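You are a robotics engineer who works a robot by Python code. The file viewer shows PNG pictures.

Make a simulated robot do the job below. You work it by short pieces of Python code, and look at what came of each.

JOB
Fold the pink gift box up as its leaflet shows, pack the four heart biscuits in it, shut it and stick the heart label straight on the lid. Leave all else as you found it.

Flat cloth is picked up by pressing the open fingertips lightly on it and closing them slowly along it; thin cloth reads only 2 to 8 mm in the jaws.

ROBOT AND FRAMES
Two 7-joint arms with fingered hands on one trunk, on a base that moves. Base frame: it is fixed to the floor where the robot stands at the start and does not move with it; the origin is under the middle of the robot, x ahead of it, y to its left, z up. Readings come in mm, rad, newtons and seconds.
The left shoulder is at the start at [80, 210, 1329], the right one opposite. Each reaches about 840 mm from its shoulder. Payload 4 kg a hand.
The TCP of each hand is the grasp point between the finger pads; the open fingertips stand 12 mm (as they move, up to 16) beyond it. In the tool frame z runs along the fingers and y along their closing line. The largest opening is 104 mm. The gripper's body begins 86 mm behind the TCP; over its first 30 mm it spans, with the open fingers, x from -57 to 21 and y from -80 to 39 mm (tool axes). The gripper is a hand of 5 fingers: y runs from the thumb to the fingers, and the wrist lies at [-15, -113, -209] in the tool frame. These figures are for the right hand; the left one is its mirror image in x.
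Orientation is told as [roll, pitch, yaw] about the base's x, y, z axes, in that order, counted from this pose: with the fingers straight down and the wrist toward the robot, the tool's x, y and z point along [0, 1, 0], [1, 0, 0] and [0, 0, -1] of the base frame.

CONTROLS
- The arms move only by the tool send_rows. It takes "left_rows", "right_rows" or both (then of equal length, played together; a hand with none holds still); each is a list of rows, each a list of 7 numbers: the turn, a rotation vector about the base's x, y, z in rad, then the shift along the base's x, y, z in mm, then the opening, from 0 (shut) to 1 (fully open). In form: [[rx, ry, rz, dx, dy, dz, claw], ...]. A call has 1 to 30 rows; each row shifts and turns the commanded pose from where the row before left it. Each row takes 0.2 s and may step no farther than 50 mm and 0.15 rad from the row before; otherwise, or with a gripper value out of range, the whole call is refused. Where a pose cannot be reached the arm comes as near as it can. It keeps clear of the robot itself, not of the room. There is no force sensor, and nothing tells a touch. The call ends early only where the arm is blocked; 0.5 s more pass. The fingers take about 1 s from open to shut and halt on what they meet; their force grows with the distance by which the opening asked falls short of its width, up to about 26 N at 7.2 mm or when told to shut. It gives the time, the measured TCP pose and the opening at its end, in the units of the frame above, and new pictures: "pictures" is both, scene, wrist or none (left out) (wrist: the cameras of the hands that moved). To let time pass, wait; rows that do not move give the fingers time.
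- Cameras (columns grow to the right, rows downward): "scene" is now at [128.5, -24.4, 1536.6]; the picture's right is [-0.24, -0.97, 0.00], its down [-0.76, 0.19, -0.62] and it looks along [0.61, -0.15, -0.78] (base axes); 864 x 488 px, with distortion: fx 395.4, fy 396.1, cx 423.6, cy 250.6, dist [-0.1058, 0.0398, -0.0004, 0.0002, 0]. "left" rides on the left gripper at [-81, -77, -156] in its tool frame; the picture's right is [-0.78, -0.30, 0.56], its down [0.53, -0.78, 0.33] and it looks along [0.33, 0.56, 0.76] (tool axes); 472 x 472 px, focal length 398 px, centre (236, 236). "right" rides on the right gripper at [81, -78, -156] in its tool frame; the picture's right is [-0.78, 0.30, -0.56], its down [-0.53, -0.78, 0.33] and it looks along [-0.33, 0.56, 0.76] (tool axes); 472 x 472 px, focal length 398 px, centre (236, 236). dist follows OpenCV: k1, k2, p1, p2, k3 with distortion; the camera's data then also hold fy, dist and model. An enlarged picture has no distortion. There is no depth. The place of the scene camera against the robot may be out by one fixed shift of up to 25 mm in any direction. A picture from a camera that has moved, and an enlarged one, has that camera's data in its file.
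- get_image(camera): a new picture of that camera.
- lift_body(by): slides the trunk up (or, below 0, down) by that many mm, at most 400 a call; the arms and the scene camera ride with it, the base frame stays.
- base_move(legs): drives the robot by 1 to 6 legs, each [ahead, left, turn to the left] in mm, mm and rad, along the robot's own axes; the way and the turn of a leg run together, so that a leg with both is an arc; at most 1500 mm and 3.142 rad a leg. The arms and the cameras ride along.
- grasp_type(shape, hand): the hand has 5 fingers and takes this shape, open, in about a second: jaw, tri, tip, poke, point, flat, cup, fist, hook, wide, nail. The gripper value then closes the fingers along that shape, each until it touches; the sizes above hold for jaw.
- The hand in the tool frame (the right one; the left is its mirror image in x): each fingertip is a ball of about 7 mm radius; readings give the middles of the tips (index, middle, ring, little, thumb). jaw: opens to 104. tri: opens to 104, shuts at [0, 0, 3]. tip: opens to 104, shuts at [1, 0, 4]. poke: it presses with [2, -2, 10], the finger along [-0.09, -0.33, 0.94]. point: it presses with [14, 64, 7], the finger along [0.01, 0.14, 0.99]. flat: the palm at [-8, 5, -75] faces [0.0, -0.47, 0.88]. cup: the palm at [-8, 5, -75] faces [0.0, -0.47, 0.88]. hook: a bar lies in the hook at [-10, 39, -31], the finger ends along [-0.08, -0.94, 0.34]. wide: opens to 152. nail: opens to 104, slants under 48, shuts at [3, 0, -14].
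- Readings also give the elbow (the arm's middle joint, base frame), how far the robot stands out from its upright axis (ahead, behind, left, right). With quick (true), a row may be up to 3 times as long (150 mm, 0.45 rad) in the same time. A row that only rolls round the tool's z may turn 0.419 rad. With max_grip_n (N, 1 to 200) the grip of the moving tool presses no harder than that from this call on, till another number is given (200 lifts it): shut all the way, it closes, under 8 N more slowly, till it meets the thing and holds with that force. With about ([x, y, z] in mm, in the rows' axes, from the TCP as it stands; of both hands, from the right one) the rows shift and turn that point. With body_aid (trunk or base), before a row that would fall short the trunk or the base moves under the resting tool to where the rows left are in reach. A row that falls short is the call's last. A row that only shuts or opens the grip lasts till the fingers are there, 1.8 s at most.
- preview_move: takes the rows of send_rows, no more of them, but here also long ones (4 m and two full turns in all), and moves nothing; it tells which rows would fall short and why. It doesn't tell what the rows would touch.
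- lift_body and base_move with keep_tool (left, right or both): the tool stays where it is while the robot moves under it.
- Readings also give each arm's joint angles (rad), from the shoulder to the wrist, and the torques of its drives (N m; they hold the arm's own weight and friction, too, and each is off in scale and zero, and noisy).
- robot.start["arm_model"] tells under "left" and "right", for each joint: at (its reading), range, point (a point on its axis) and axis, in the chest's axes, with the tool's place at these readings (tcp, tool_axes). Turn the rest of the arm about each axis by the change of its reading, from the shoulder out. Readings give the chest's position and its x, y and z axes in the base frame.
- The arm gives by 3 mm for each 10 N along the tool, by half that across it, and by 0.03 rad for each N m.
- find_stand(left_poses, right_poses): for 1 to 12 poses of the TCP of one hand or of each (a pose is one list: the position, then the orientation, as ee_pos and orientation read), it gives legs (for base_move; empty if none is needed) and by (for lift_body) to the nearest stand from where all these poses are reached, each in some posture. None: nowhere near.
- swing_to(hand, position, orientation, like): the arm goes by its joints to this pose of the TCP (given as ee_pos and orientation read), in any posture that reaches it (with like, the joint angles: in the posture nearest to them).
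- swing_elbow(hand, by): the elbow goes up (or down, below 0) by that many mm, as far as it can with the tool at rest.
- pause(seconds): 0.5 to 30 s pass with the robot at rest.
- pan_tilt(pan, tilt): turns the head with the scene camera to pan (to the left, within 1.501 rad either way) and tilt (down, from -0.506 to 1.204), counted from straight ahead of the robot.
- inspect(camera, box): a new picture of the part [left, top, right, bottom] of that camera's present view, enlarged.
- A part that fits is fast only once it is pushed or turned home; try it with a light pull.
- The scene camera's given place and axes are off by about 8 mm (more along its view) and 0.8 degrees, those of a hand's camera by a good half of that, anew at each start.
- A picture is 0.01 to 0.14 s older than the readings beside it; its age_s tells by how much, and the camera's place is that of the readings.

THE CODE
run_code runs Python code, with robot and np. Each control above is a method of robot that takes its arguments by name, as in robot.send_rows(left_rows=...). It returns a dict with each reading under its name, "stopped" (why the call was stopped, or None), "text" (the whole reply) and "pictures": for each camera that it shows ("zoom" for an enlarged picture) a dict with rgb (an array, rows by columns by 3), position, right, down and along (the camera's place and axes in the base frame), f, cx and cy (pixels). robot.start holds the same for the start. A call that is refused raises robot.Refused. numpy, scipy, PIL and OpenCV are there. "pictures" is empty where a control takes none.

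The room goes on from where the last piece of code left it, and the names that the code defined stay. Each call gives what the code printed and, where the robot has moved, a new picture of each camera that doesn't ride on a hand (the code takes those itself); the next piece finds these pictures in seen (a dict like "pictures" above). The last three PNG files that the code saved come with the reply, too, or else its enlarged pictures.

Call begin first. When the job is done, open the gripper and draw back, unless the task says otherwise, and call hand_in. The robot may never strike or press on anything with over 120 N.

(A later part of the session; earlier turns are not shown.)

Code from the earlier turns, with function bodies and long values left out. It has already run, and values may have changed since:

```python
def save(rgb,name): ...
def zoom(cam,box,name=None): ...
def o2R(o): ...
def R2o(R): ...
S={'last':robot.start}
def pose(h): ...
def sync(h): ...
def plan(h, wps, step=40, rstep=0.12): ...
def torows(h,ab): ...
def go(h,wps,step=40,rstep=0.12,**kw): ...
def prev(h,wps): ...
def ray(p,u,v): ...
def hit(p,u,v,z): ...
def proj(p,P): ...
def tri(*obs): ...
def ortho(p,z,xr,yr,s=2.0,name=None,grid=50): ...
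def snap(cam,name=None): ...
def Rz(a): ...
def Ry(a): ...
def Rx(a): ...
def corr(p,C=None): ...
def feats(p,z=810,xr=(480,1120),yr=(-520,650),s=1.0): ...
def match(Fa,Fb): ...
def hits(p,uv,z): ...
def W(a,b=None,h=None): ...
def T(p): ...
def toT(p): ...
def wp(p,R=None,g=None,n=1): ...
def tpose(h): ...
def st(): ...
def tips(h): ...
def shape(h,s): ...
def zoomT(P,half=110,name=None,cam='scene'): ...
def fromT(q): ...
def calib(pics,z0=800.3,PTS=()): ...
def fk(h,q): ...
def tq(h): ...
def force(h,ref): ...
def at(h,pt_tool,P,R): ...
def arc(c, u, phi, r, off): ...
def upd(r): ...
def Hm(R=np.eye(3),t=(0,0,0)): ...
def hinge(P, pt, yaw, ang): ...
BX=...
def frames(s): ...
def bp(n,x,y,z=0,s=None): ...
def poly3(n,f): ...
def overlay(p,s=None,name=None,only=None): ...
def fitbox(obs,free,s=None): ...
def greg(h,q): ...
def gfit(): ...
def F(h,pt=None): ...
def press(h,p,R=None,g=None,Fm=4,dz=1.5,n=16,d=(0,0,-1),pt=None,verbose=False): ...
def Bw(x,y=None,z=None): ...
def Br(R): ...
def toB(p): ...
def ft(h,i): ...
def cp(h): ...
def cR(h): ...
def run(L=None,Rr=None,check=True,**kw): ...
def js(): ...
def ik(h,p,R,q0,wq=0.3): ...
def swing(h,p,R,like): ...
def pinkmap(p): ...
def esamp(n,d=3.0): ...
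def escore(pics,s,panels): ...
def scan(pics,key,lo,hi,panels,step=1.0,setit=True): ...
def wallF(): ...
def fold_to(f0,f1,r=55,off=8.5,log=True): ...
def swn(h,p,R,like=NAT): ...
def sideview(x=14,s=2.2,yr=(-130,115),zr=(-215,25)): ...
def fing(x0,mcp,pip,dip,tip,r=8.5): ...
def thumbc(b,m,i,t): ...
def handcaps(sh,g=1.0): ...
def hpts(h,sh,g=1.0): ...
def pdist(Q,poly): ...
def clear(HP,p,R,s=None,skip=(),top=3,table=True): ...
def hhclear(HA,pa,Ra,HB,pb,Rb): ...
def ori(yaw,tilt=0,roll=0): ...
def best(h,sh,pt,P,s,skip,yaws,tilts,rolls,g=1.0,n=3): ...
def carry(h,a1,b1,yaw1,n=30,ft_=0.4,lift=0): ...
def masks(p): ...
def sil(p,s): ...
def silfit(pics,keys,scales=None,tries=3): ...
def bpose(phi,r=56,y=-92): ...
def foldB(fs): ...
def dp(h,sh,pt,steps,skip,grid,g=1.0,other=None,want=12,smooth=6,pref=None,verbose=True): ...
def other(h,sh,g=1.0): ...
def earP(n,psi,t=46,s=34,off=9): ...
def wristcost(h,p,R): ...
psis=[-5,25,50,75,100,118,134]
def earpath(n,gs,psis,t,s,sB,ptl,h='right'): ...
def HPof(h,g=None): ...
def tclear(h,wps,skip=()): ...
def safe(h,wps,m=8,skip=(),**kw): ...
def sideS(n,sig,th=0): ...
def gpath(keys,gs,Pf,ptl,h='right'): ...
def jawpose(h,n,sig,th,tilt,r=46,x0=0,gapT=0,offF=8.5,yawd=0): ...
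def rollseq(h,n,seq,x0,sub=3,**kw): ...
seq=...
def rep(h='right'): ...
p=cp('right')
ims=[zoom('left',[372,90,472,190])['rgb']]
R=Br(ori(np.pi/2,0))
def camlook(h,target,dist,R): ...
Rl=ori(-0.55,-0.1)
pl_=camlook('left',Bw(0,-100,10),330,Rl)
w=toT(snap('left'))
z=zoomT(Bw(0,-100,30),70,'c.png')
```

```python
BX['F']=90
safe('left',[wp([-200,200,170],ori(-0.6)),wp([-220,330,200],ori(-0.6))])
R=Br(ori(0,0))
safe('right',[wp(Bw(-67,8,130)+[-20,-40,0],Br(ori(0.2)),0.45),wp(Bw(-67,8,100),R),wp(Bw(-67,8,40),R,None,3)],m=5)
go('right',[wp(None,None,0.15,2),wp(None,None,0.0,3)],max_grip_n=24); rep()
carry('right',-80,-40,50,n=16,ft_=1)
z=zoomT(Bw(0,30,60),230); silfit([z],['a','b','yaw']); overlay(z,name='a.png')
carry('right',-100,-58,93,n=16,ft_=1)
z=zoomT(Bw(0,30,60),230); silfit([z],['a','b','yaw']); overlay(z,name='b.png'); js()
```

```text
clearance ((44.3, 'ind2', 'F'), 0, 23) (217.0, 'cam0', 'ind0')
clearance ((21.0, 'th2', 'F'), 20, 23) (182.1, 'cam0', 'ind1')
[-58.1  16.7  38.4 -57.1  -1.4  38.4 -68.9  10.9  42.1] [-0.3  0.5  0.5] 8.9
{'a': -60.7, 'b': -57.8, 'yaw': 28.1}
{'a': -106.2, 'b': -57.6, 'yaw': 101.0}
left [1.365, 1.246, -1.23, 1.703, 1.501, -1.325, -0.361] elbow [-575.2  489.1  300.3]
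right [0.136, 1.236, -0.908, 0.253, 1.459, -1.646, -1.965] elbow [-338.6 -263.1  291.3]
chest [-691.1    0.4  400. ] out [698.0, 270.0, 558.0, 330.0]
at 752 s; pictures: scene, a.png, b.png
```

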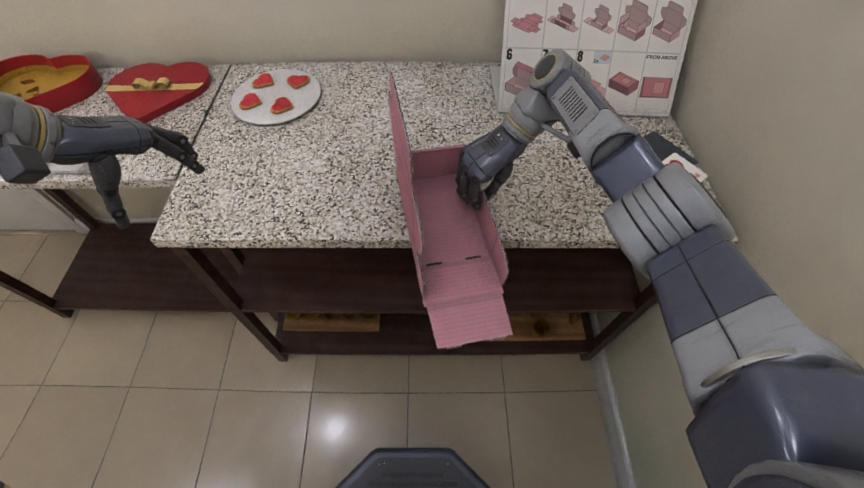

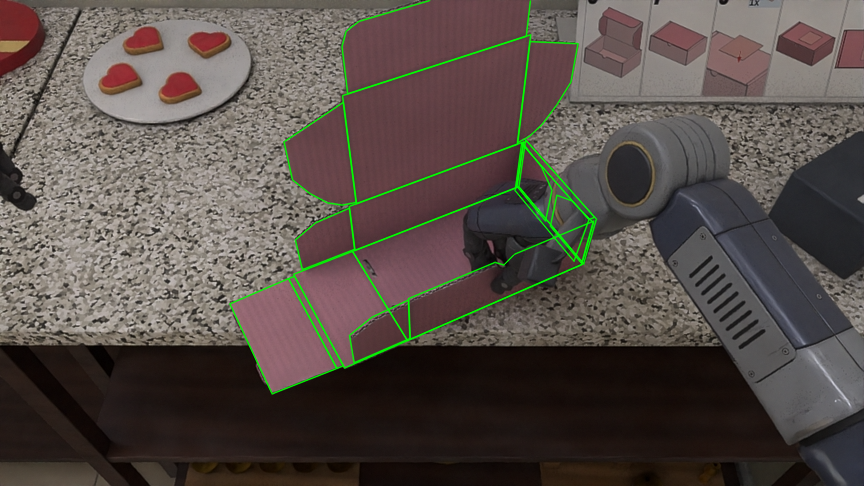

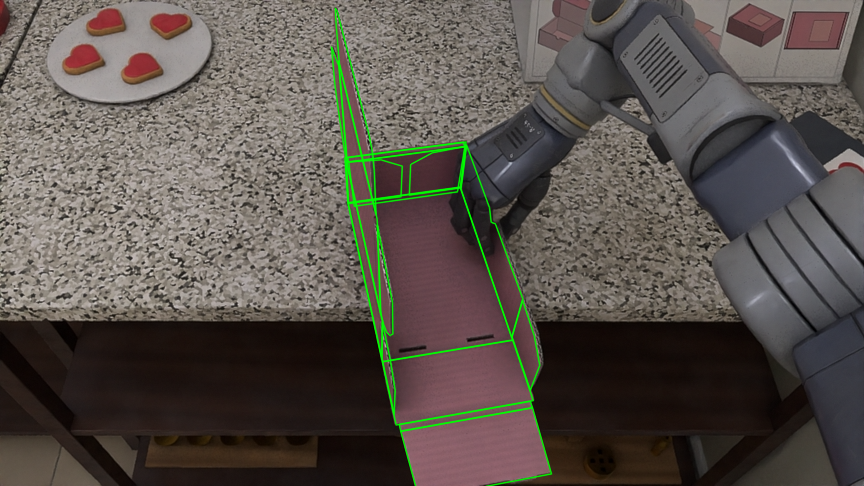

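```python
Rh=cR('right'); ph=cp('right')
go('right',[wp(ph+[3,0,0],Rz(-0.3)@Rh,None,8)])
go('right',[wp(None,None,0.2,2),wp(None,None,0.6,3)]); go('right',[wp(cp('right')+[0,0,85]),wp(None,ori(1.3,0.06),1.0,3)])
z=zoomT(Bw(0,30,60),230); silfit([z],['a','b','yaw','B','F'],[4,4,4,2,2]); overlay(z,name='b.png')
Rg=ori(1.3,0.06); mR=ft('right',1); HJ=hpts('right','jaw')
P=at('right',mR,Bw(-16,-32,9),Rg); print(clear(HJ,P,Rg,None,[('ind2','base'),('mid2','base'),('ring2','base'),('ind2','table'),('mid2','table'),('ring2','table')],4))
```

```text
{'a': -94.1, 'b': -55.3, 'yaw': 93.1, 'B': 92.4, 'F': 87.0}
[(9.7, 'th2', 'table'), (17.6, 'mid1', 'base'), (18.9, 'lit0', 'F'), (29.2, 'lit2', 'SR3')]
at 761 s; pictures: scene, b.png
```

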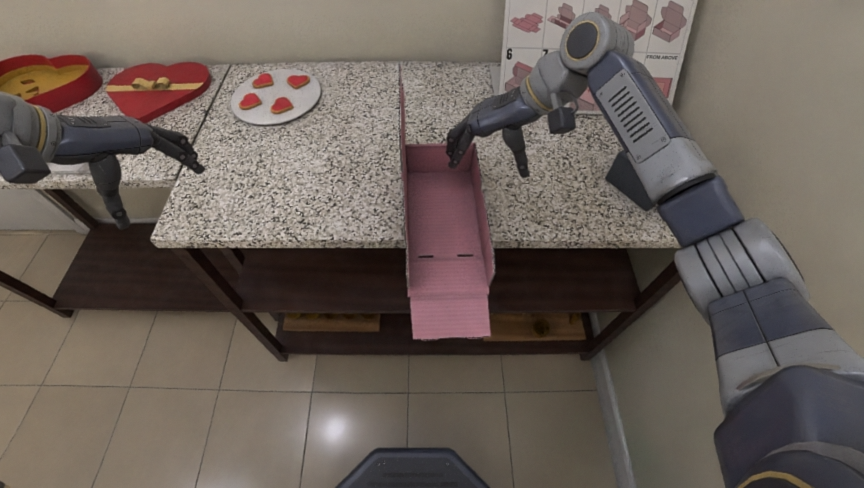

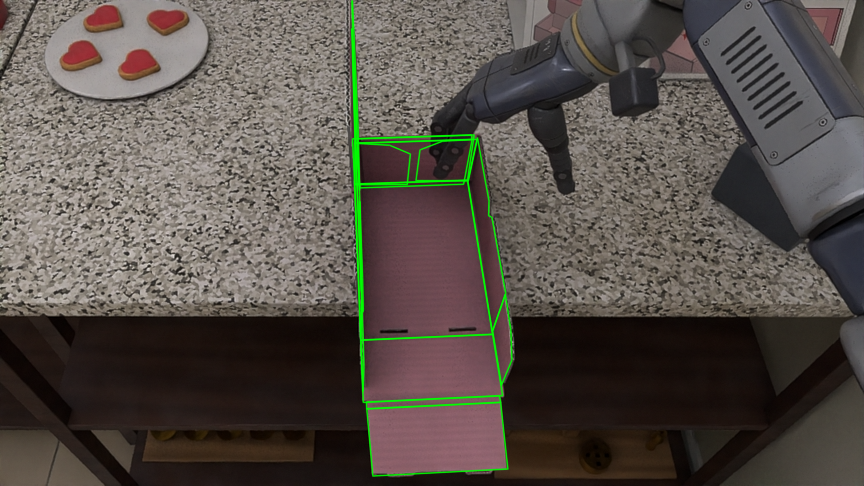

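```python
go('right',[wp(P+[0,0,100],Rg),wp(P+[0,0,20],Rg)]); pr=press('right',P+[0,0,8],Fm=15,dz=2.5,pt=1)
def mir(gs): return [[-g[0],g[1],-g[2]] for g in gs]
go('left',[wp([-230,250,130],ori(-0.8,-0.4))]); shape('left','point'); il=ft('left',0); print(il); HLp=hpts('left','point')
gB=mir([[0.9,-0.6,-0.3]]*3+[[0.7,-0.6,-0.2],[0.5,-0.6,-0.2],[0.35,-0.6,-0.2],[0.2,-0.65,-0.2]])
fB=earpath('BL',gB,psis,48,38,92,il,'left')
p,R=fB(-12); safe('left',[wp(p+[-10,50,40],R),wp(p,R)],m=5)
go('left',[wp(*fB(ps)) for ps in range(-5,71,7)]); print(F('left',0))
go('left',[wp(*fB(ps)) for ps in (75,82,90,97,104,111,118,124,130)]); print(F('left',0)); js()
z=zoomT(Bw(0,90,40),110); print(scan([z],'BL',60,150,['BL'])); overlay(z,name='a.png')
go('left',[wp(*fB(ps)) for ps in (120,110,100,90,80,70)])
z=zoomT(Bw(0,90,40),110);  print(scan([z],'BL',60,120,['BL'])); overlay(z,name='b.png');
```

```text
press right cmd [ -87.7 -122.7    4.7] at [ -85.6 -122.1   16.4] F [-3.8 -4.5 14.9] f0 [-0.3 -0.1 -0.1]
[-13.2  61.8   0.3]
clearance ((8.1, 'ind2', 'BL'), 15, 16) (174.2, 'ind2', 'ind1')
[ 9.7 -7.9 -4. ]
[-2.  -0.2 -0.3]
left [0.827, 0.257, -1.936, 1.573, -1.061, -1.018, 1.335] elbow [-570.6  285.4  110.4]
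right [0.368, 0.995, -0.949, 0.77, 1.325, -1.236, -1.183] elbow [-393.9 -313.   224.1]
chest [-693.4   -2.5  401.4] out [674.0, 270.0, 350.0, 386.0]
(134.0, 0.25)
(89.0, 0.21)
at 784 s; pictures: scene, a.png, b.png
```

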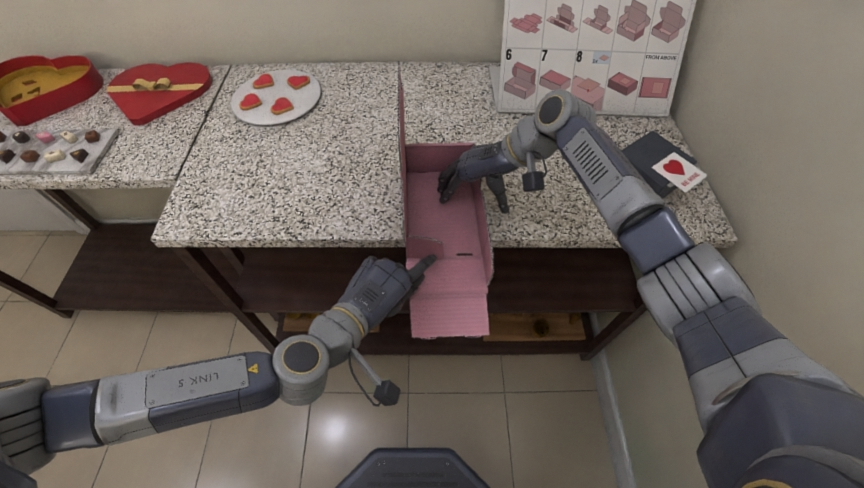

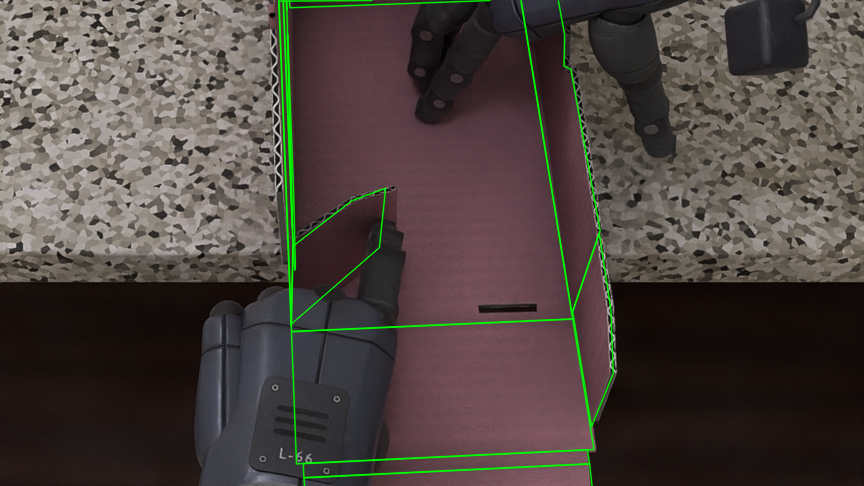

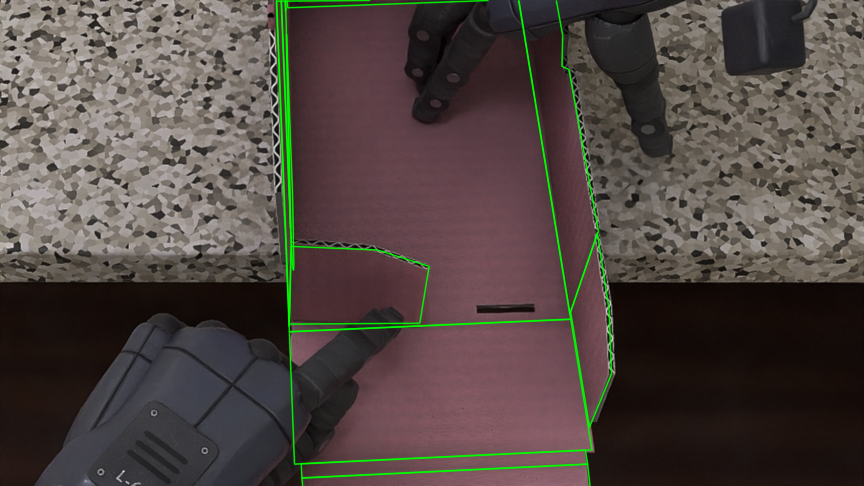

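```python
go('left',[wp(*fB(ps)) for ps in (80,90,100,110,120,128,135)]+[wp(*fB(ps)) for ps in (128,120,110,100,90,80,70)])
z=zoomT(Bw(0,60,40),150); silfit([z],['a','b','yaw'],[2,2,1]); print(scan([z],'BL',60,120,['BL']),scan([z],'F',80,100,['F','FL']))
gFm=mir([[0.6,-0.2,-0.6]]*3+[[0.6,-0.45,-0.6]]*3+[[0.3,-0.45,-0.3]])
fF=earpath('FL',gFm,psis,48,42,93,il,'left')
p,R=fF(-15); c0=cp('left')
safe('left',[wp(c0+[-45,0,15]),wp([-335,-10,50],ori(-0.6,-0.3,0.45)),wp(p+[-45,-5,20],R),wp(p+[0,-10,0],R),wp(p,R)],m=3); js()
go('left',[wp(*fF(ps)) for ps in range(-5,71,7)]); print(F('left',0))
go('left',[wp(*fF(ps)) for ps in (75,82,90,97,104,111,118,124,129,134)]); print(F('left',0))
z=zoomT(Bw(0,90,40),110); print(scan([z],'FL',60,150,['FL'])); overlay(z,name='a.png')
go('left',[wp(*fF(ps)) for ps in (120,110,100,90,80,70)]); go('left',[wp(cp('left')+[-50,30,0])])
z=zoomT(Bw(0,90,40),110);  print(scan([z],'F',80,100,['F']),scan([z],'FL',60,120,['FL']),scan([z],'BL',60,120,['BL'])); overlay(z,name='b.png');
```

```text
{'a': -92.0, 'b': -54.2, 'yaw': 93.3}
(91.0, 0.29) (87.0, 0.16)
clearance ((15.6, 'ind2', 'FL'), 20, 21) (76.5, 'palm3', 'cam0')
left [1.22, -0.501, -2.018, 1.501, -1.204, -0.991, 0.204] elbow [-678.8   90.9  133.5]
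right [0.367, 0.995, -0.949, 0.768, 1.325, -1.236, -1.183] elbow [-390.5 -312.9  229.4]
chest [-694.    -1.7  400.5] out [674.0, 270.0, 295.0, 386.0]
[-1.7 -0.2 -0.4]
[ 1.  -0.5 -2.1]
(132.0, 0.28)
(87.0, 0.2) (87.0, 0.24) (91.0, 0.3)
at 798 s; pictures: scene, a.png, b.png
```

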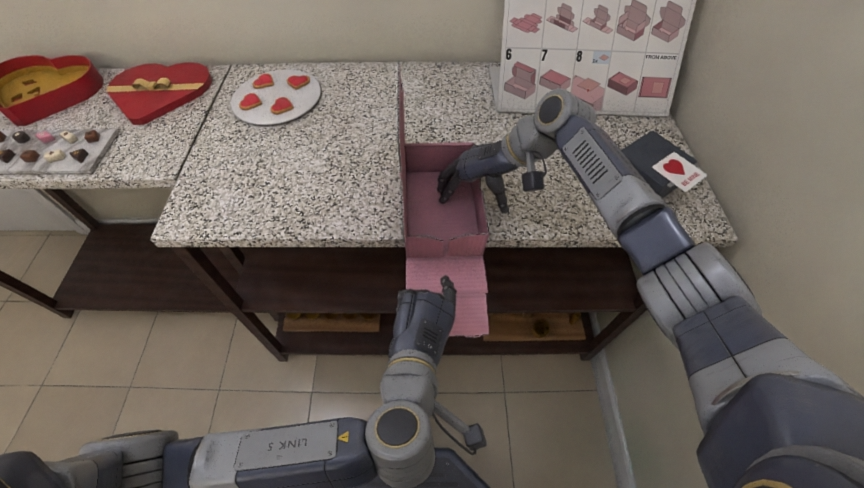

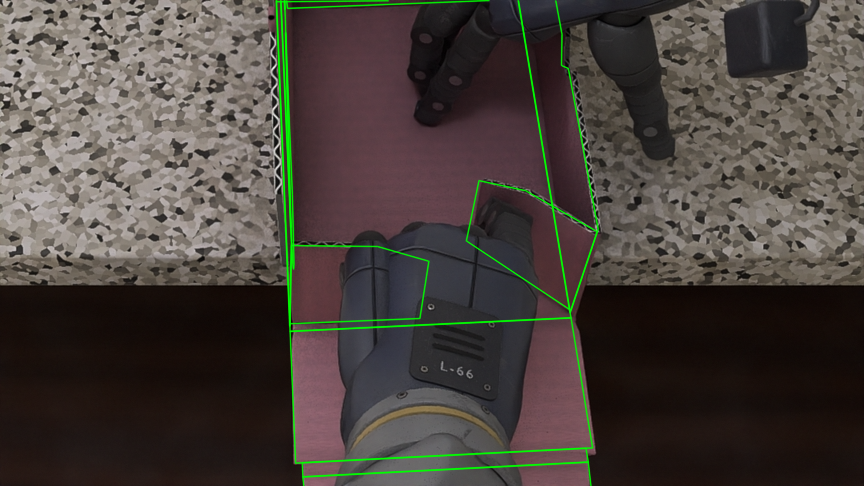

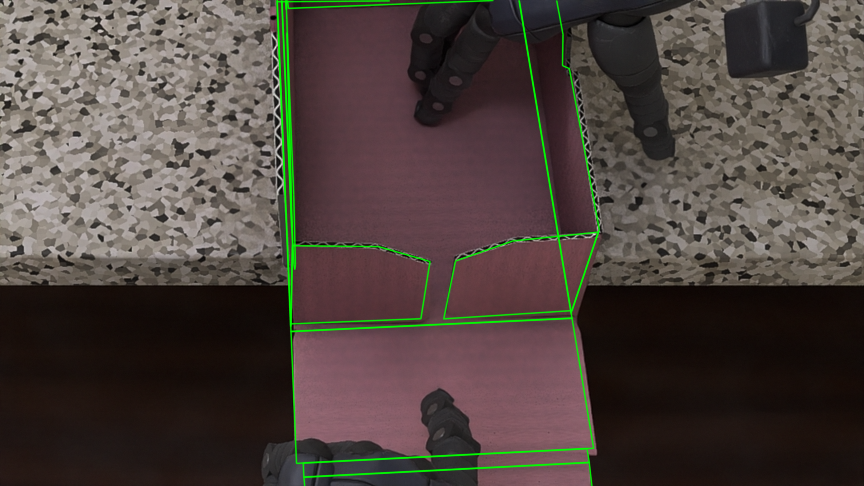

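```python
BX['FL']=89
c0=cp('left'); safe('left',[wp(c0+[0,40,30],ori(-0.6,-0.3,0.2)),wp(c0+[10,120,40],ori(-0.7,-0.3,-0.1)),wp([-270,210,100],ori(-0.8,-0.5))]); js()
fS=gpath([0,30,60,91],mir([[0.85,-1.3,0],[0.8,-1.15,0],[0.75,-0.9,0],[0.7,-0.6,0]]),lambda sg:bp('SL',52,-35,-9,sideS('SL',sg)),il,'left')
p,R=fS(-16)
safe('left',[wp(p+[-60,110,70],ori(-0.85,-0.9)),wp(p+[-40,90,0],R),wp(p,R)],m=5); js()
go('left',[wp(*fS(sg)) for sg in range(-8,92,5)]); print(F('left',0))
BX['SL']=86; z=zoomT(Bw(0,90,60),130); print(scan([z],'SL',60,100,['SL','SL3'])); overlay(z,name='a.png');
```

```text
clearance ((27.0, 'ind1', 'LL'), 6, 19) (158.6, 'ind1', 'cam0')
left [1.466, 1.548, -2.265, 1.908, 0.398, 0.307, 0.747] elbow [-601.   507.1  407.1]
right [0.368, 0.995, -0.949, 0.773, 1.323, -1.234, -1.178] elbow [-391.2 -311.7  226.9]
chest [-694.2    0.1  400. ] out [675.0, 270.0, 573.0, 385.0]
clearance ((9.0, 'ind1', 'SL'), 22, 24) (164.8, 'ind2', 'ind2')
left [0.433, 0.319, -1.485, 0.422, 0.293, 1.435, 0.195] elbow [-540.4  266.6  114.8]
right [0.368, 0.995, -0.949, 0.773, 1.325, -1.236, -1.182] elbow [-391.2 -311.7  226.9]
chest [-693.9   -1.   399.8] out [675.0, 270.0, 336.0, 386.0]
[ 4.6 -5.6 -2.1]
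(86.0, 0.17)
at 808 s; pictures: scene, a.png
```

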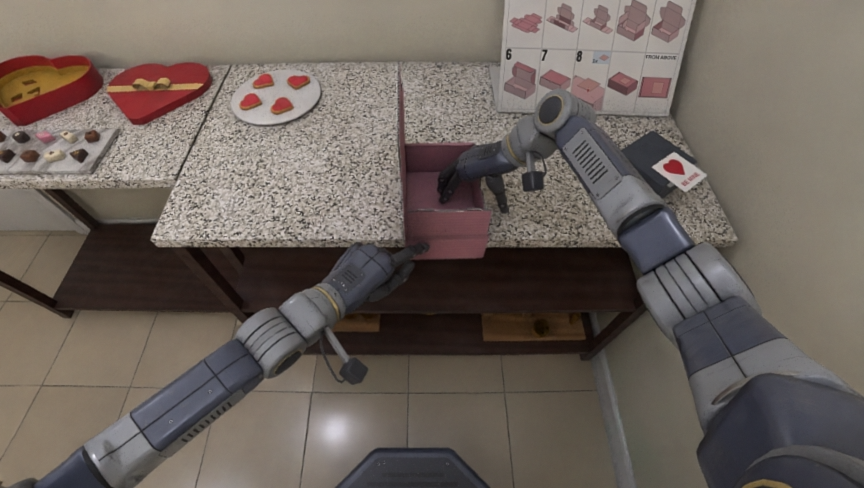

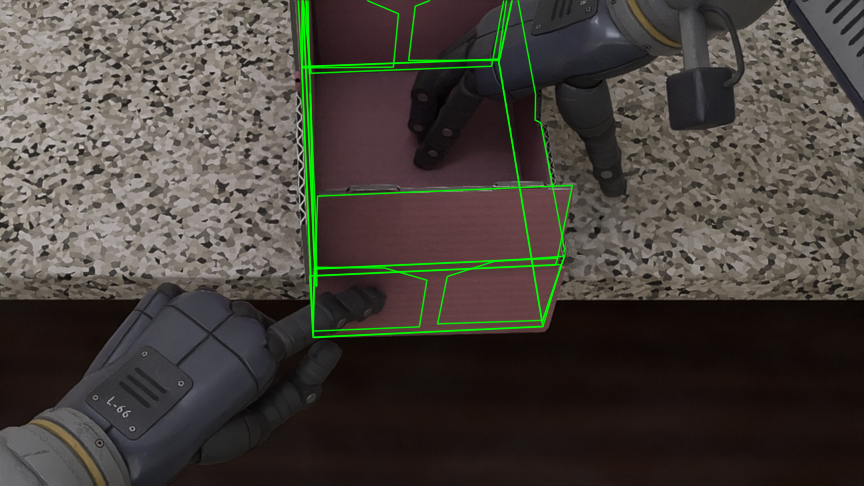

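```python
silfit([z],['a','b','yaw','SL'],[2,2,1,2])
fI=gpath([0,25,50,75,90,130],mir([[0.35,-0.6,-0.3],[0.3,-0.3,-0.3],[0.3,-0.05,-0.3],[0.3,0,-0.3],[0.3,0,-0.3],[0.3,0.3,-0.3]]),lambda t:bp('SL3',48,15,-9,sideS('SL',91,t)),il,'left')
p,R=fI(-12); p0,R0_=fS(84)
go('left',[wp(p0,R0_),wp(at('left',il,bp('SL',58,12,-9,sideS('SL',82)),R),R),wp(p,R)],step=15)
ims=[]
for t0,t1 in ((-5,45),(50,90),(95,130)):
    go('left',[wp(*fI(t)) for t in range(t0,t1+1,5)]); w=toT(snap('left')); ims.append(overlay(w,sideS('SL',91,t1),only=['SL','SL2','SL3']))
save(np.hstack(ims),'a.png')
go('left',[wp(*fI(t)) for t in (120,110,100,90)]); go('left',[wp(cp('left')+[0,0,30],None,None,2),wp(cp('left')+[-20,0,70],None,None,2)]); BX.update(SL=66,SL2=38,SL3=38); w=toT(snap('left')); overlay(w,name='b.png',only=['SL','SL2','SL3','F','B']);
```

```text
{'a': -94.0, 'b': -53.9, 'yaw': 93.7, 'SL': 85.6}
at 821 s; pictures: scene, a.png, b.png
```

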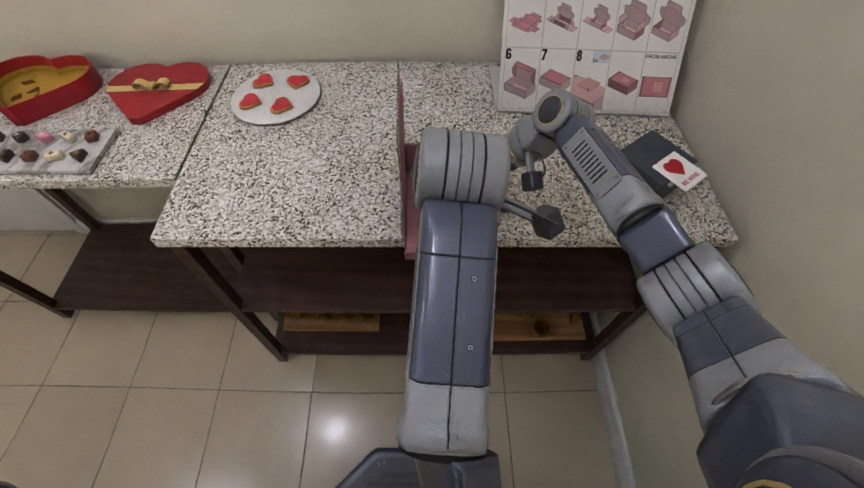

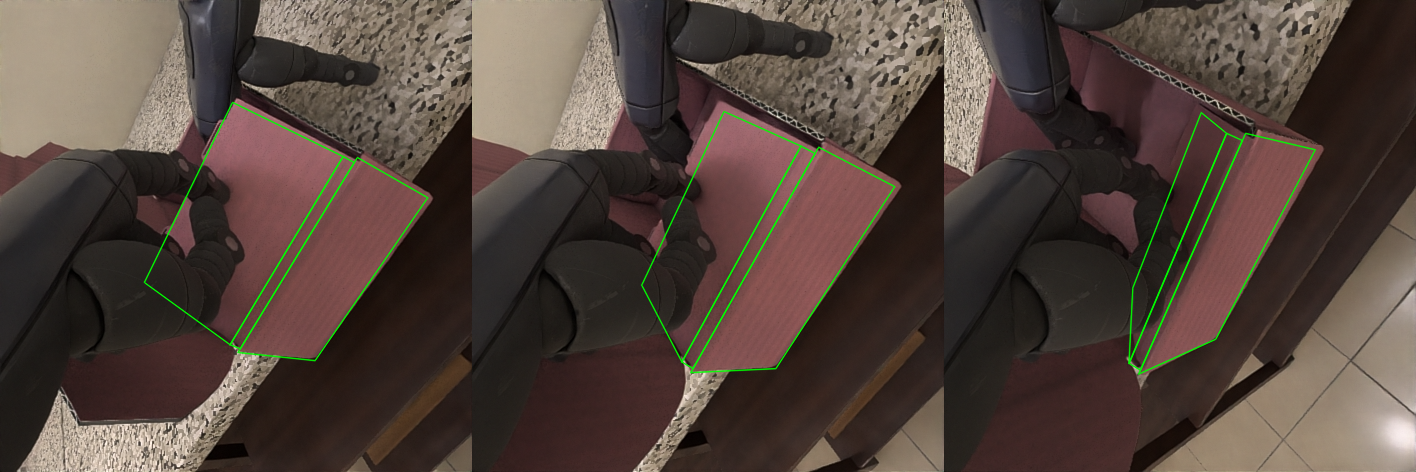

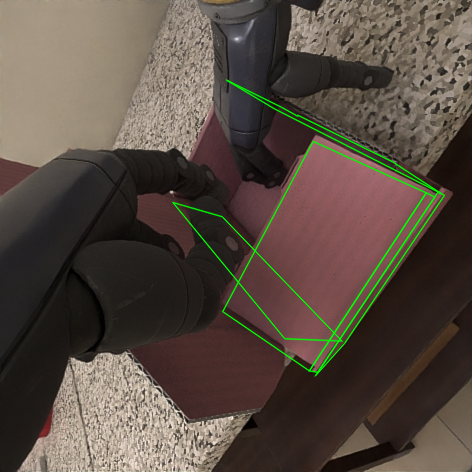

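```python
p,R,g=jawpose('left','SL',66,76,-0.3,x0=-13,gapT=40)
safe('left',[wp(p+[-10,0,60],R)],m=5); shape('left','jaw')
go('left',[wp(p+[-5,0,30],R,g,3)],max_grip_n=26)
go('left',[wp(p,R,g,3)]+rollseq('left','SL',seq[:6],-13)); rep('left'); ims=[overlay(toT(snap('left')),sideS('SL',91,150),only=['SL','SL2','SL3'])]
p1,R1,g1=jawpose('left','SL',91,163,0,x0=-13); p1[2]=35
go('left',[wp(p1,R1,g1,4)]); rep('left'); ims.append(zoom('right',[0,50,200,250])['rgb'])
p2,R2,g2=jawpose('left','SL',91,180,-0.06,x0=-13); p2[2]=37.5
go('left',[wp(p2,R2,0.05,4),wp(None,None,0.0,3)]); rep('left'); ims.append(zoom('right',[0,50,200,250])['rgb'])
save(np.hstack(ims),'a.png')
```

```text
clearance ((20.9, 'lit0', 'Lid'), 0, 6) (58.5, 'th2', 'cam0')
[-17.8  72.5  37.3  -1.5  71.8  37.7 -12.1 114.8  35.4] [-1.9  0.4  3.9] 30.9
[-17.2  80.   34.6   0.3  78.7  34.3 -10.7 114.4  35.5] [ 0.1 -0.5  2.5] 23.0
[-16.6  85.5  35.9  -0.8  85.2  35.8 -11.9 115.9  35.5] [ 7.4 -0.3 -0.6] 17.4
at 833 s; pictures: scene, a.png
```

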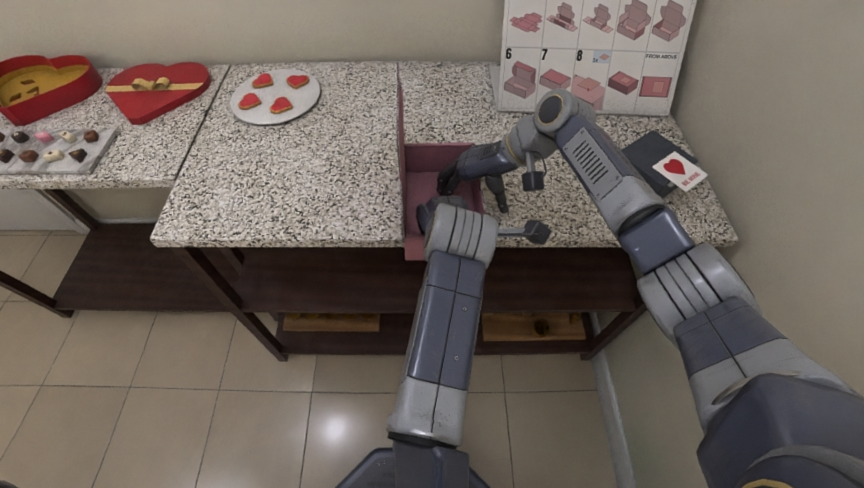

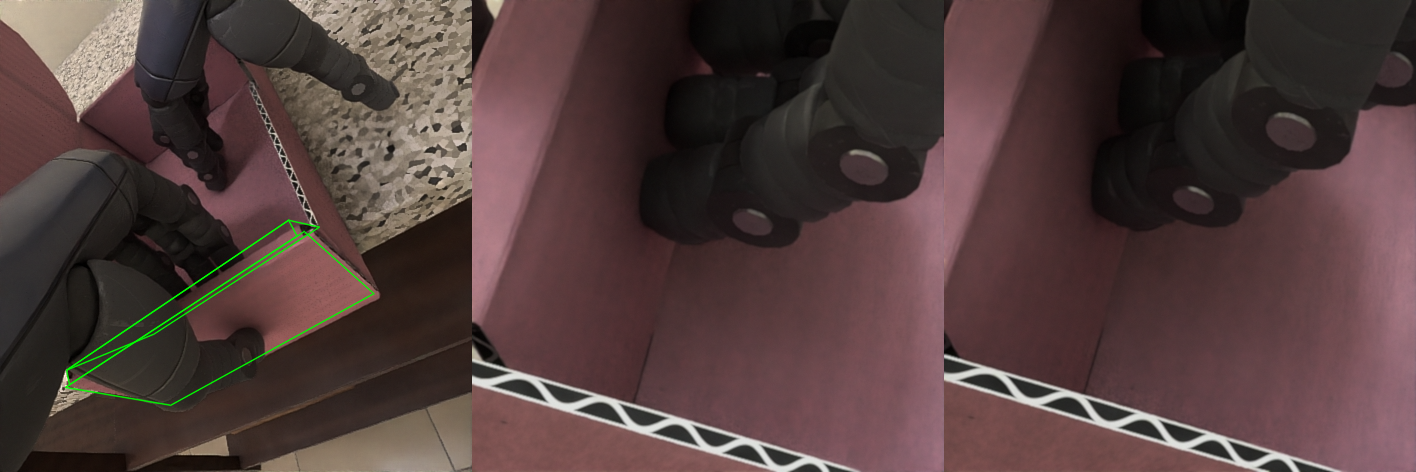

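```python
ims=[]
go('left',[wp(p2+[1,0,4],Br(ori(-np.pi/2,-0.12)),0.0,3),wp(None,None,0.0,2)]); rep('left'); ims.append(zoom('right',[0,50,200,250])['rgb'])
if S['last']['left_finger_gap']>12:
    go('left',[wp(p2+[1,0,8],Br(ori(-np.pi/2,-0.16)),0.0,3),wp(None,None,0.0,2)]); rep('left'); ims.append(zoom('right',[0,50,200,250])['rgb'])
save(np.hstack(ims),'a.png')
```

```text
[-17.7  94.   39.3  -2.3  93.4  40.4 -11.8 112.6  39.1] [-0.5 -0.1 -7.8] 11.0
at 834 s; pictures: scene, a.png
```

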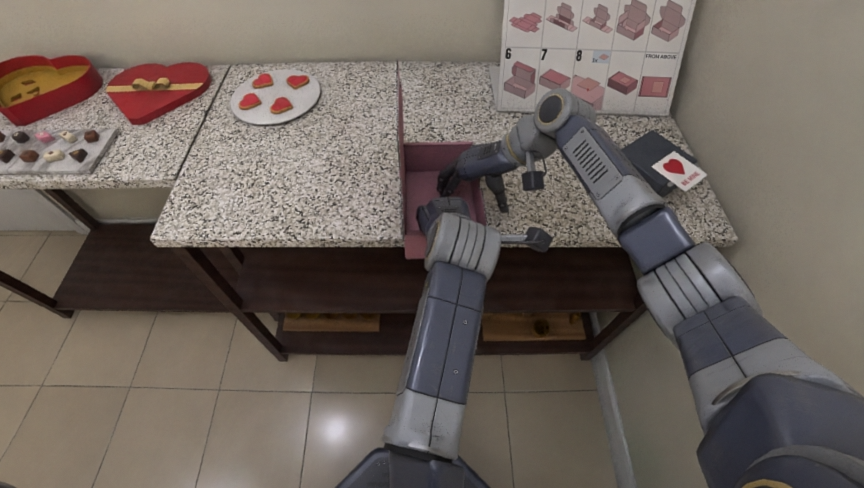

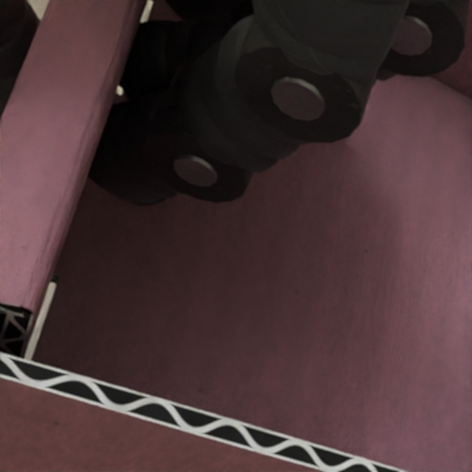

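```python
go('left',[wp(p2+[1,0,-4],Br(ori(-np.pi/2,0.03)),0.0,4)]); rep('left'); ims=[zoom('right',[0,50,200,250])['rgb']]
go('left',[wp(p2+[1,0,-2],None,0.15,2),wp(None,None,0.4,3),wp(None,None,0.4,2)]); rep('left'); ims.append(zoom('right',[0,50,200,250])['rgb'])
go('left',[wp(p2+[0,0,70],None,0.4,3)]); ims.append(zoom('right',[0,50,200,250])['rgb'])
save(np.hstack(ims),'a.png'); snap('left','b.png'); BX.update(SL=90,SL2=90,SL3=88,FL=90,BL=90)
```

```text
[-20.6  94.7  33.8  -2.1  93.5  36.  -13.4 113.8  35.8] [-2.2  0.5  6.3] 9.6
[-20.2  76.3  31.2  -3.4  75.5  31.  -14.3 131.6  33.6] [-0.4 -0.   0.4] 41.9
at 839 s; pictures: scene, a.png, b.png
```

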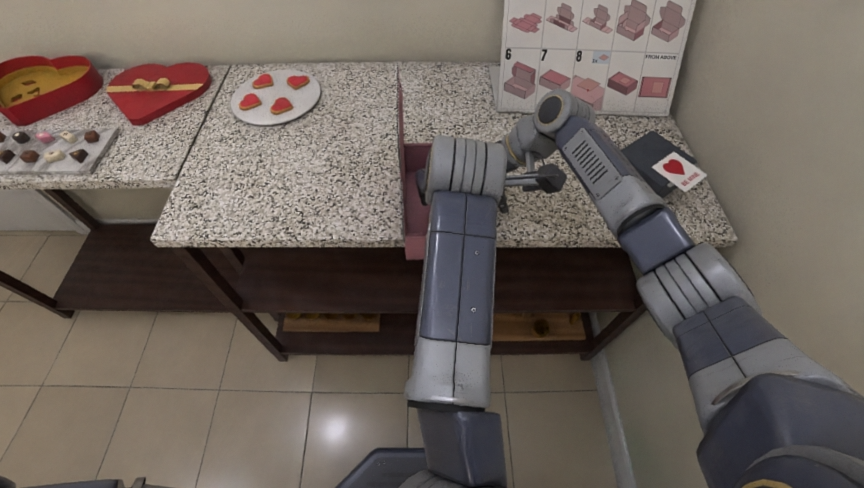

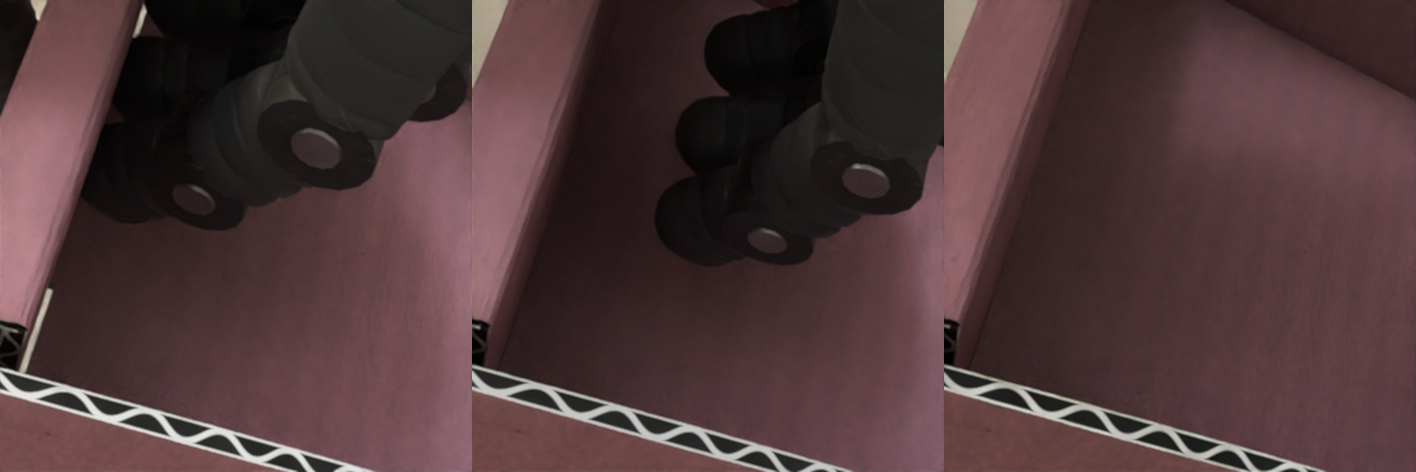

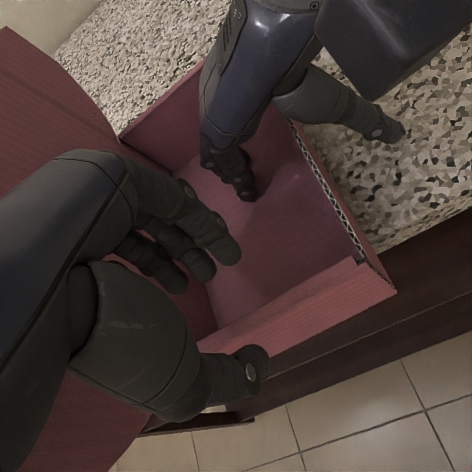

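```python
go('right',[wp(cp('right')+[0,0,25]),wp(cp('right')+[-5,-20,110]),wp([-200,-320,200],ori(0.6))])
R=Br(ori(-np.pi/2,0))
go('left',[wp(Bw(-12,104.5,40),R,0.4,4)]); go('left',[wp(None,None,0.15,2),wp(None,None,0.0,3)],max_grip_n=22); rep('left')
carry('left',-70,-20,45,n=15,ft_=1)
z=zoomT(Bw(0,0,60),230); silfit([z],['a','b','yaw'])
carry('left',-60,20,0,n=15,ft_=1)
z=zoomT(Bw(0,0,60),230); silfit([z],['a','b','yaw','B','Lid'],[5,5,4,3,3]); overlay(z,name='b.png'); js()
```

```text
[-16.9  94.7  35.9   1.6  94.2  37.3 -12.8 113.7  39.4] [ 0.4 -0.2 -0.1] 9.3
Traceback (most recent call last):
  File "code102", line 5, in <module>
    carry('left',-70,-20,45,n=15,ft_=1)
    ~~~~~^^^^^^^^^^^^^^^^^^^^^^^^^^^^^^
  File "code60", line 7, in carry
    try: go(h,w)
         ~~^^^^^
  File "code4", line 60, in go
    return run(L=ab,**kw) if h=='left' else run(Rr=ab,**kw)
           ~~~^^^^^^^^^^^
  File "code39", line 12, in run
    if 'fall short' in t or 'every row' not in t: raise RuntimeError(t.split('\n')[0][:500])
                                                  ^^^^^^^^^^^^^^^^^^^^^^^^^^^^^^^^^^^^^^^^^^
RuntimeError: left hand would fall short: row 10, 11, 12, 13, 14, 15 (row 10: joint 1 at its end (1 is at the shoulder); short by 8.0 mm and 0.052 rad; another posture of the arm reaches the last pose; with body_aid the robot looks for a place from which the rows are in reach)
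at 847 s; pictures: scene
```

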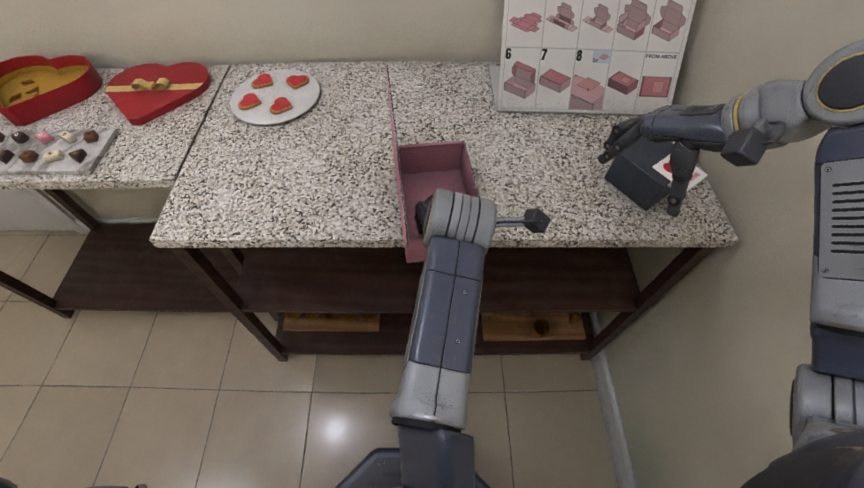

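```python
js()
go('left',[wp(None,None,0.2,2),wp(None,None,0.45,2)]); go('left',[wp(cp('left')+[0,0,70]),wp(cp('left')+[-110,0,70])])
BX['yaw']=99
safe('left',[wp([-320,100,110],ori(-0.3)),wp([-250,230,140],ori(-0.5))],m=10); js()
```

```text
left [1.674, -0.906, -1.82, 1.408, -1.037, -1.037, 0.279] elbow [-609.8  -24.6  210.2]
right [1.094, 0.967, -0.824, 1.656, 1.173, -1.635, -0.412] elbow [-518.2 -429.5  216.3]
chest [-691.4   -2.7  399.9] out [575.0, 270.0, 288.0, 496.0]
clearance ((-5.8, 'mid0', 'LL'), 2, 23) (139.4, 'cam0', 'cam0')
Traceback (most recent call last):
  File "code103", line 5, in <module>
    safe('left',[wp([-320,100,110],ori(-0.3)),wp([-250,230,140],ori(-0.5))],m=10); js()
    ~~~~^^^^^^^^^^^^^^^^^^^^^^^^^^^^^^^^^^^^^^^^^^^^^^^^^^^^^^^^^^^^^^^^^^^^^^^^^
  File "code77", line 12, in safe
    if w[0][0]<m or wh[0]<10: raise RuntimeError('too close')
                              ^^^^^^^^^^^^^^^^^^^^^^^^^^^^^^^
RuntimeError: too close
at 850 s; pictures: scene
```

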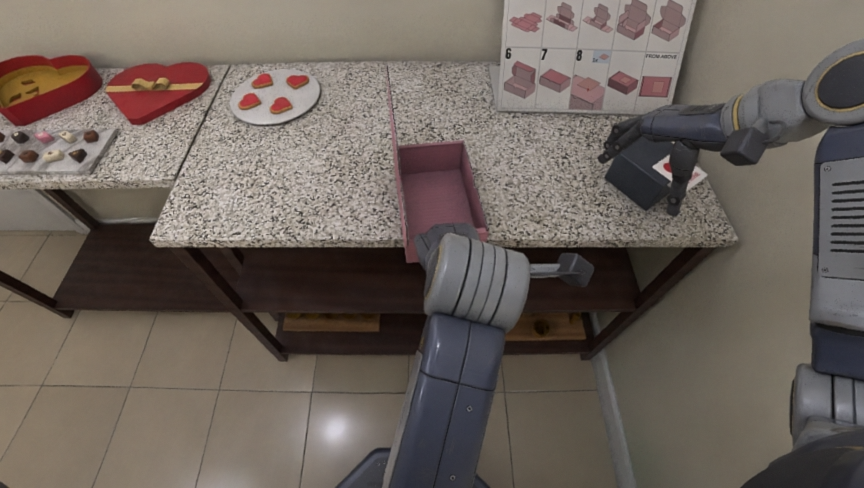

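```python
safe('left',[wp([-322,-65,45],ori(-0.1)),wp([-322,60,45],ori(-0.3)),wp([-290,180,80],ori(-0.5)),wp([-240,230,140],ori(-0.5))],m=10); js()
```

```text
clearance ((13.3, 'lit0', 'LL'), 0, 30) (137.2, 'cam0', 'cam0')
left [0.956, 0.55, -0.792, 1.981, 0.745, -1.696, -0.272] elbow [-545.   336.6  135.6]
right [1.096, 0.965, -0.824, 1.658, 1.173, -1.635, -0.414] elbow [-516.3 -429.1  217. ]
chest [-692.5   -1.5  400.3] out [574.0, 270.0, 398.0, 495.0]
at 853 s; pictures: scene
```

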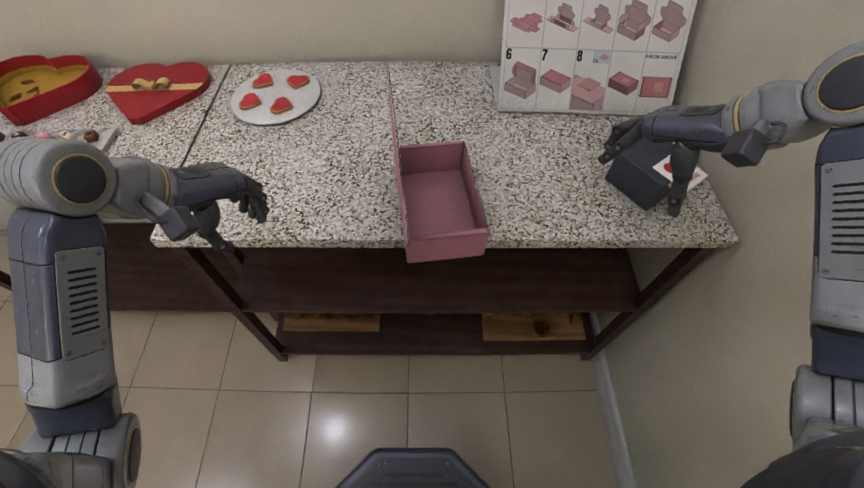

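```python
z=zoomT(Bw(0,0,60),200); silfit([z],['a','b','yaw','B','F'],[4,4,4,2,2]); overlay(z,name='a.png')
R=Br(ori(0,0))
safe('right',[wp(Bw(-75,8,140),R,0.45),wp(Bw(-67,8,100),R),wp(Bw(-67,8,40),R,None,3)],m=5)
go('right',[wp(None,None,0.15,2),wp(None,None,0.0,3)],max_grip_n=22); rep()
carry('right',-60,-10,45,n=16,ft_=1)
z=zoomT(Bw(0,0,60),230); silfit([z],['a','b','yaw'])
carry('right',-40,20,0,n=16,ft_=1)
z=zoomT(Bw(0,0,60),230); silfit([z],['a','b','yaw']); overlay(z,name='b.png'); js()
```

```text
{'a': -93.1, 'b': -49.7, 'yaw': 97.2, 'B': 90.1, 'F': 89.7}
clearance ((20.6, 'th2', 'F'), 20, 23) (280.4, 'mid0', 'ind0')
[-58.1  13.7  39.1 -57.8  -3.4  41.2 -70.7   7.1  42.8] [-0.   0.1 -0. ] 7.1
{'a': -58.7, 'b': -6.0, 'yaw': 45.2}
{'a': -41.5, 'b': 20.1, 'yaw': -2.3}
left [0.956, 0.555, -0.791, 1.977, 0.754, -1.698, -0.278] elbow [-543.2  337.7  137.2]
right [0.01, 0.846, -1.007, 1.211, 0.173, -1.311, 0.948] elbow [-396.7 -227.1  188.2]
chest [-691.1   -0.7  399.2] out [634.0, 270.0, 401.0, 301.0]
at 867 s; pictures: scene, a.png, b.png
```

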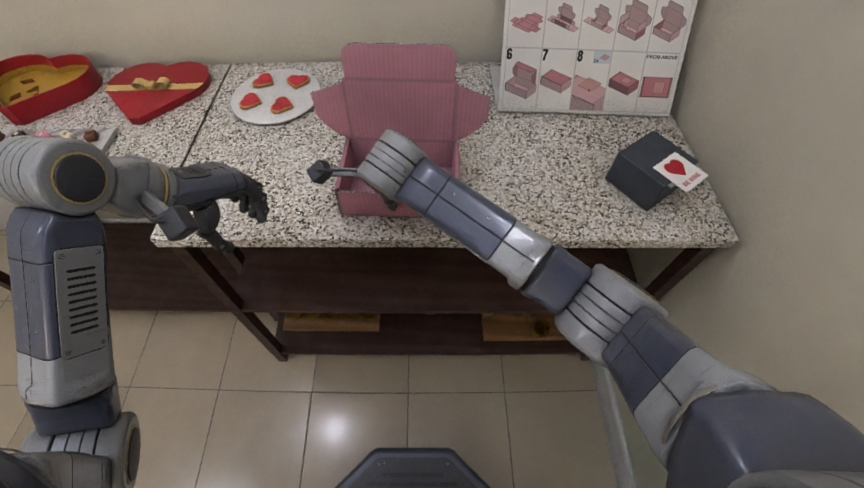

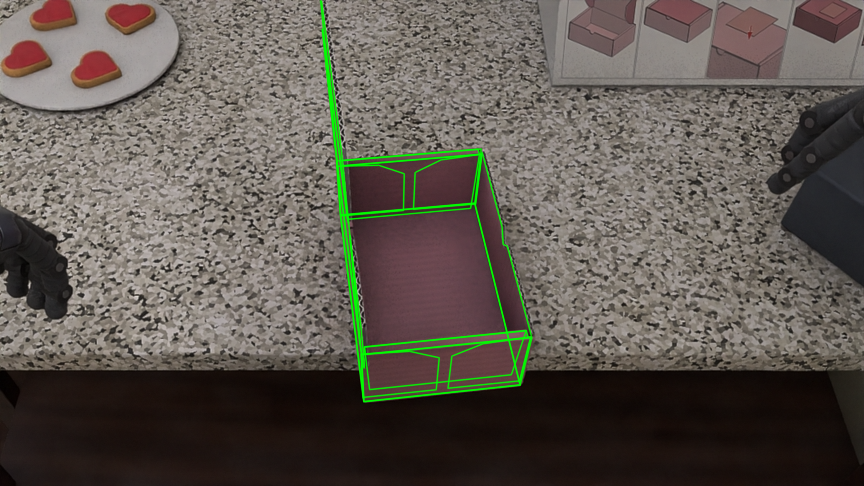

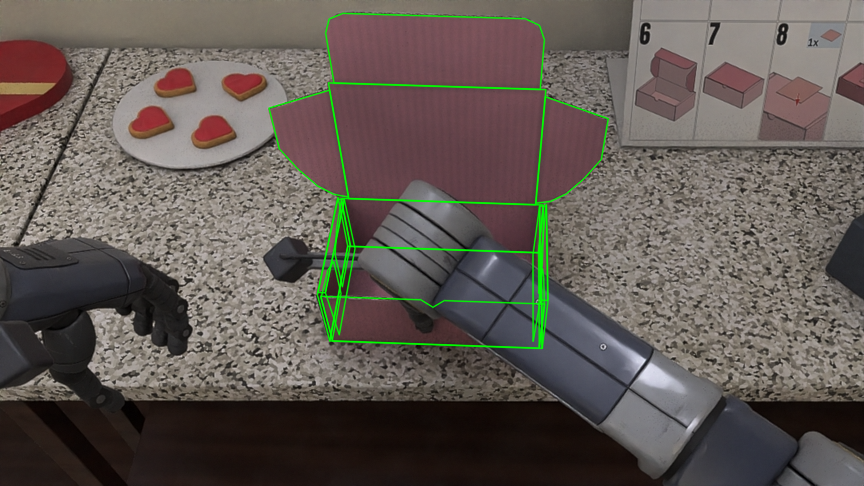

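```python
go('right',[wp(None,None,0.2,2),wp(None,None,0.5,2)]); go('right',[wp(cp('right')+[0,0,80])])
safe('right',[wp([-200,-150,150],ori(0.3)),wp([-260,-350,190],ori(0.3))])
go('left',[wp([-260,300,170],ori(-0.3))])
r=upd(robot.base_move(legs=[[215,90,0]])); sync('left'); sync('right'); js(); st()
upd(robot.pan_tilt(pan=0.15,tilt=0.9))
z=zoomT(Bw(0,0,60),200); silfit([z],['a','b','yaw','B','F'],[3,3,2,2,2]); overlay(z,name='a.png')
zb=zoomT([280,340,15],90,'b.png'); ortho(zb,20,(150,400),(210,460),4,'c.png',20);
```

```text
clearance ((46.7, 'mid2', 'F'), 1, 29) (97.0, 'cam0', 'palm0')
left [1.063, 0.6, -0.675, 2.014, 0.771, -1.799, -0.23] elbow [-332.9  442.8  141.4]
right [1.22, 0.745, -0.723, 1.929, 0.949, -1.775, -0.257] elbow [-342.6 -305.7  169.8]
chest [-476.4   89.5  400.3] out [504.0, 270.0, 421.0, 467.0]
left T [-43.2 390.4 170.7] ori [0.001, 0.002, -0.303] gap 47.2 jaw | err [0. 0. 0.] rot err 0.000
right T [ -42.6 -257.1  190. ] ori [0.002, -0.001, 0.304] gap 48.9 jaw | err [0. 0. 0.] rot err 0.000
t 877.9 stopped None
{'a': -38.7, 'b': 21.9, 'yaw': -2.4, 'B': 90.3, 'F': 89.6}
at 879 s; pictures: scene, a.png, b.png, c.png
```

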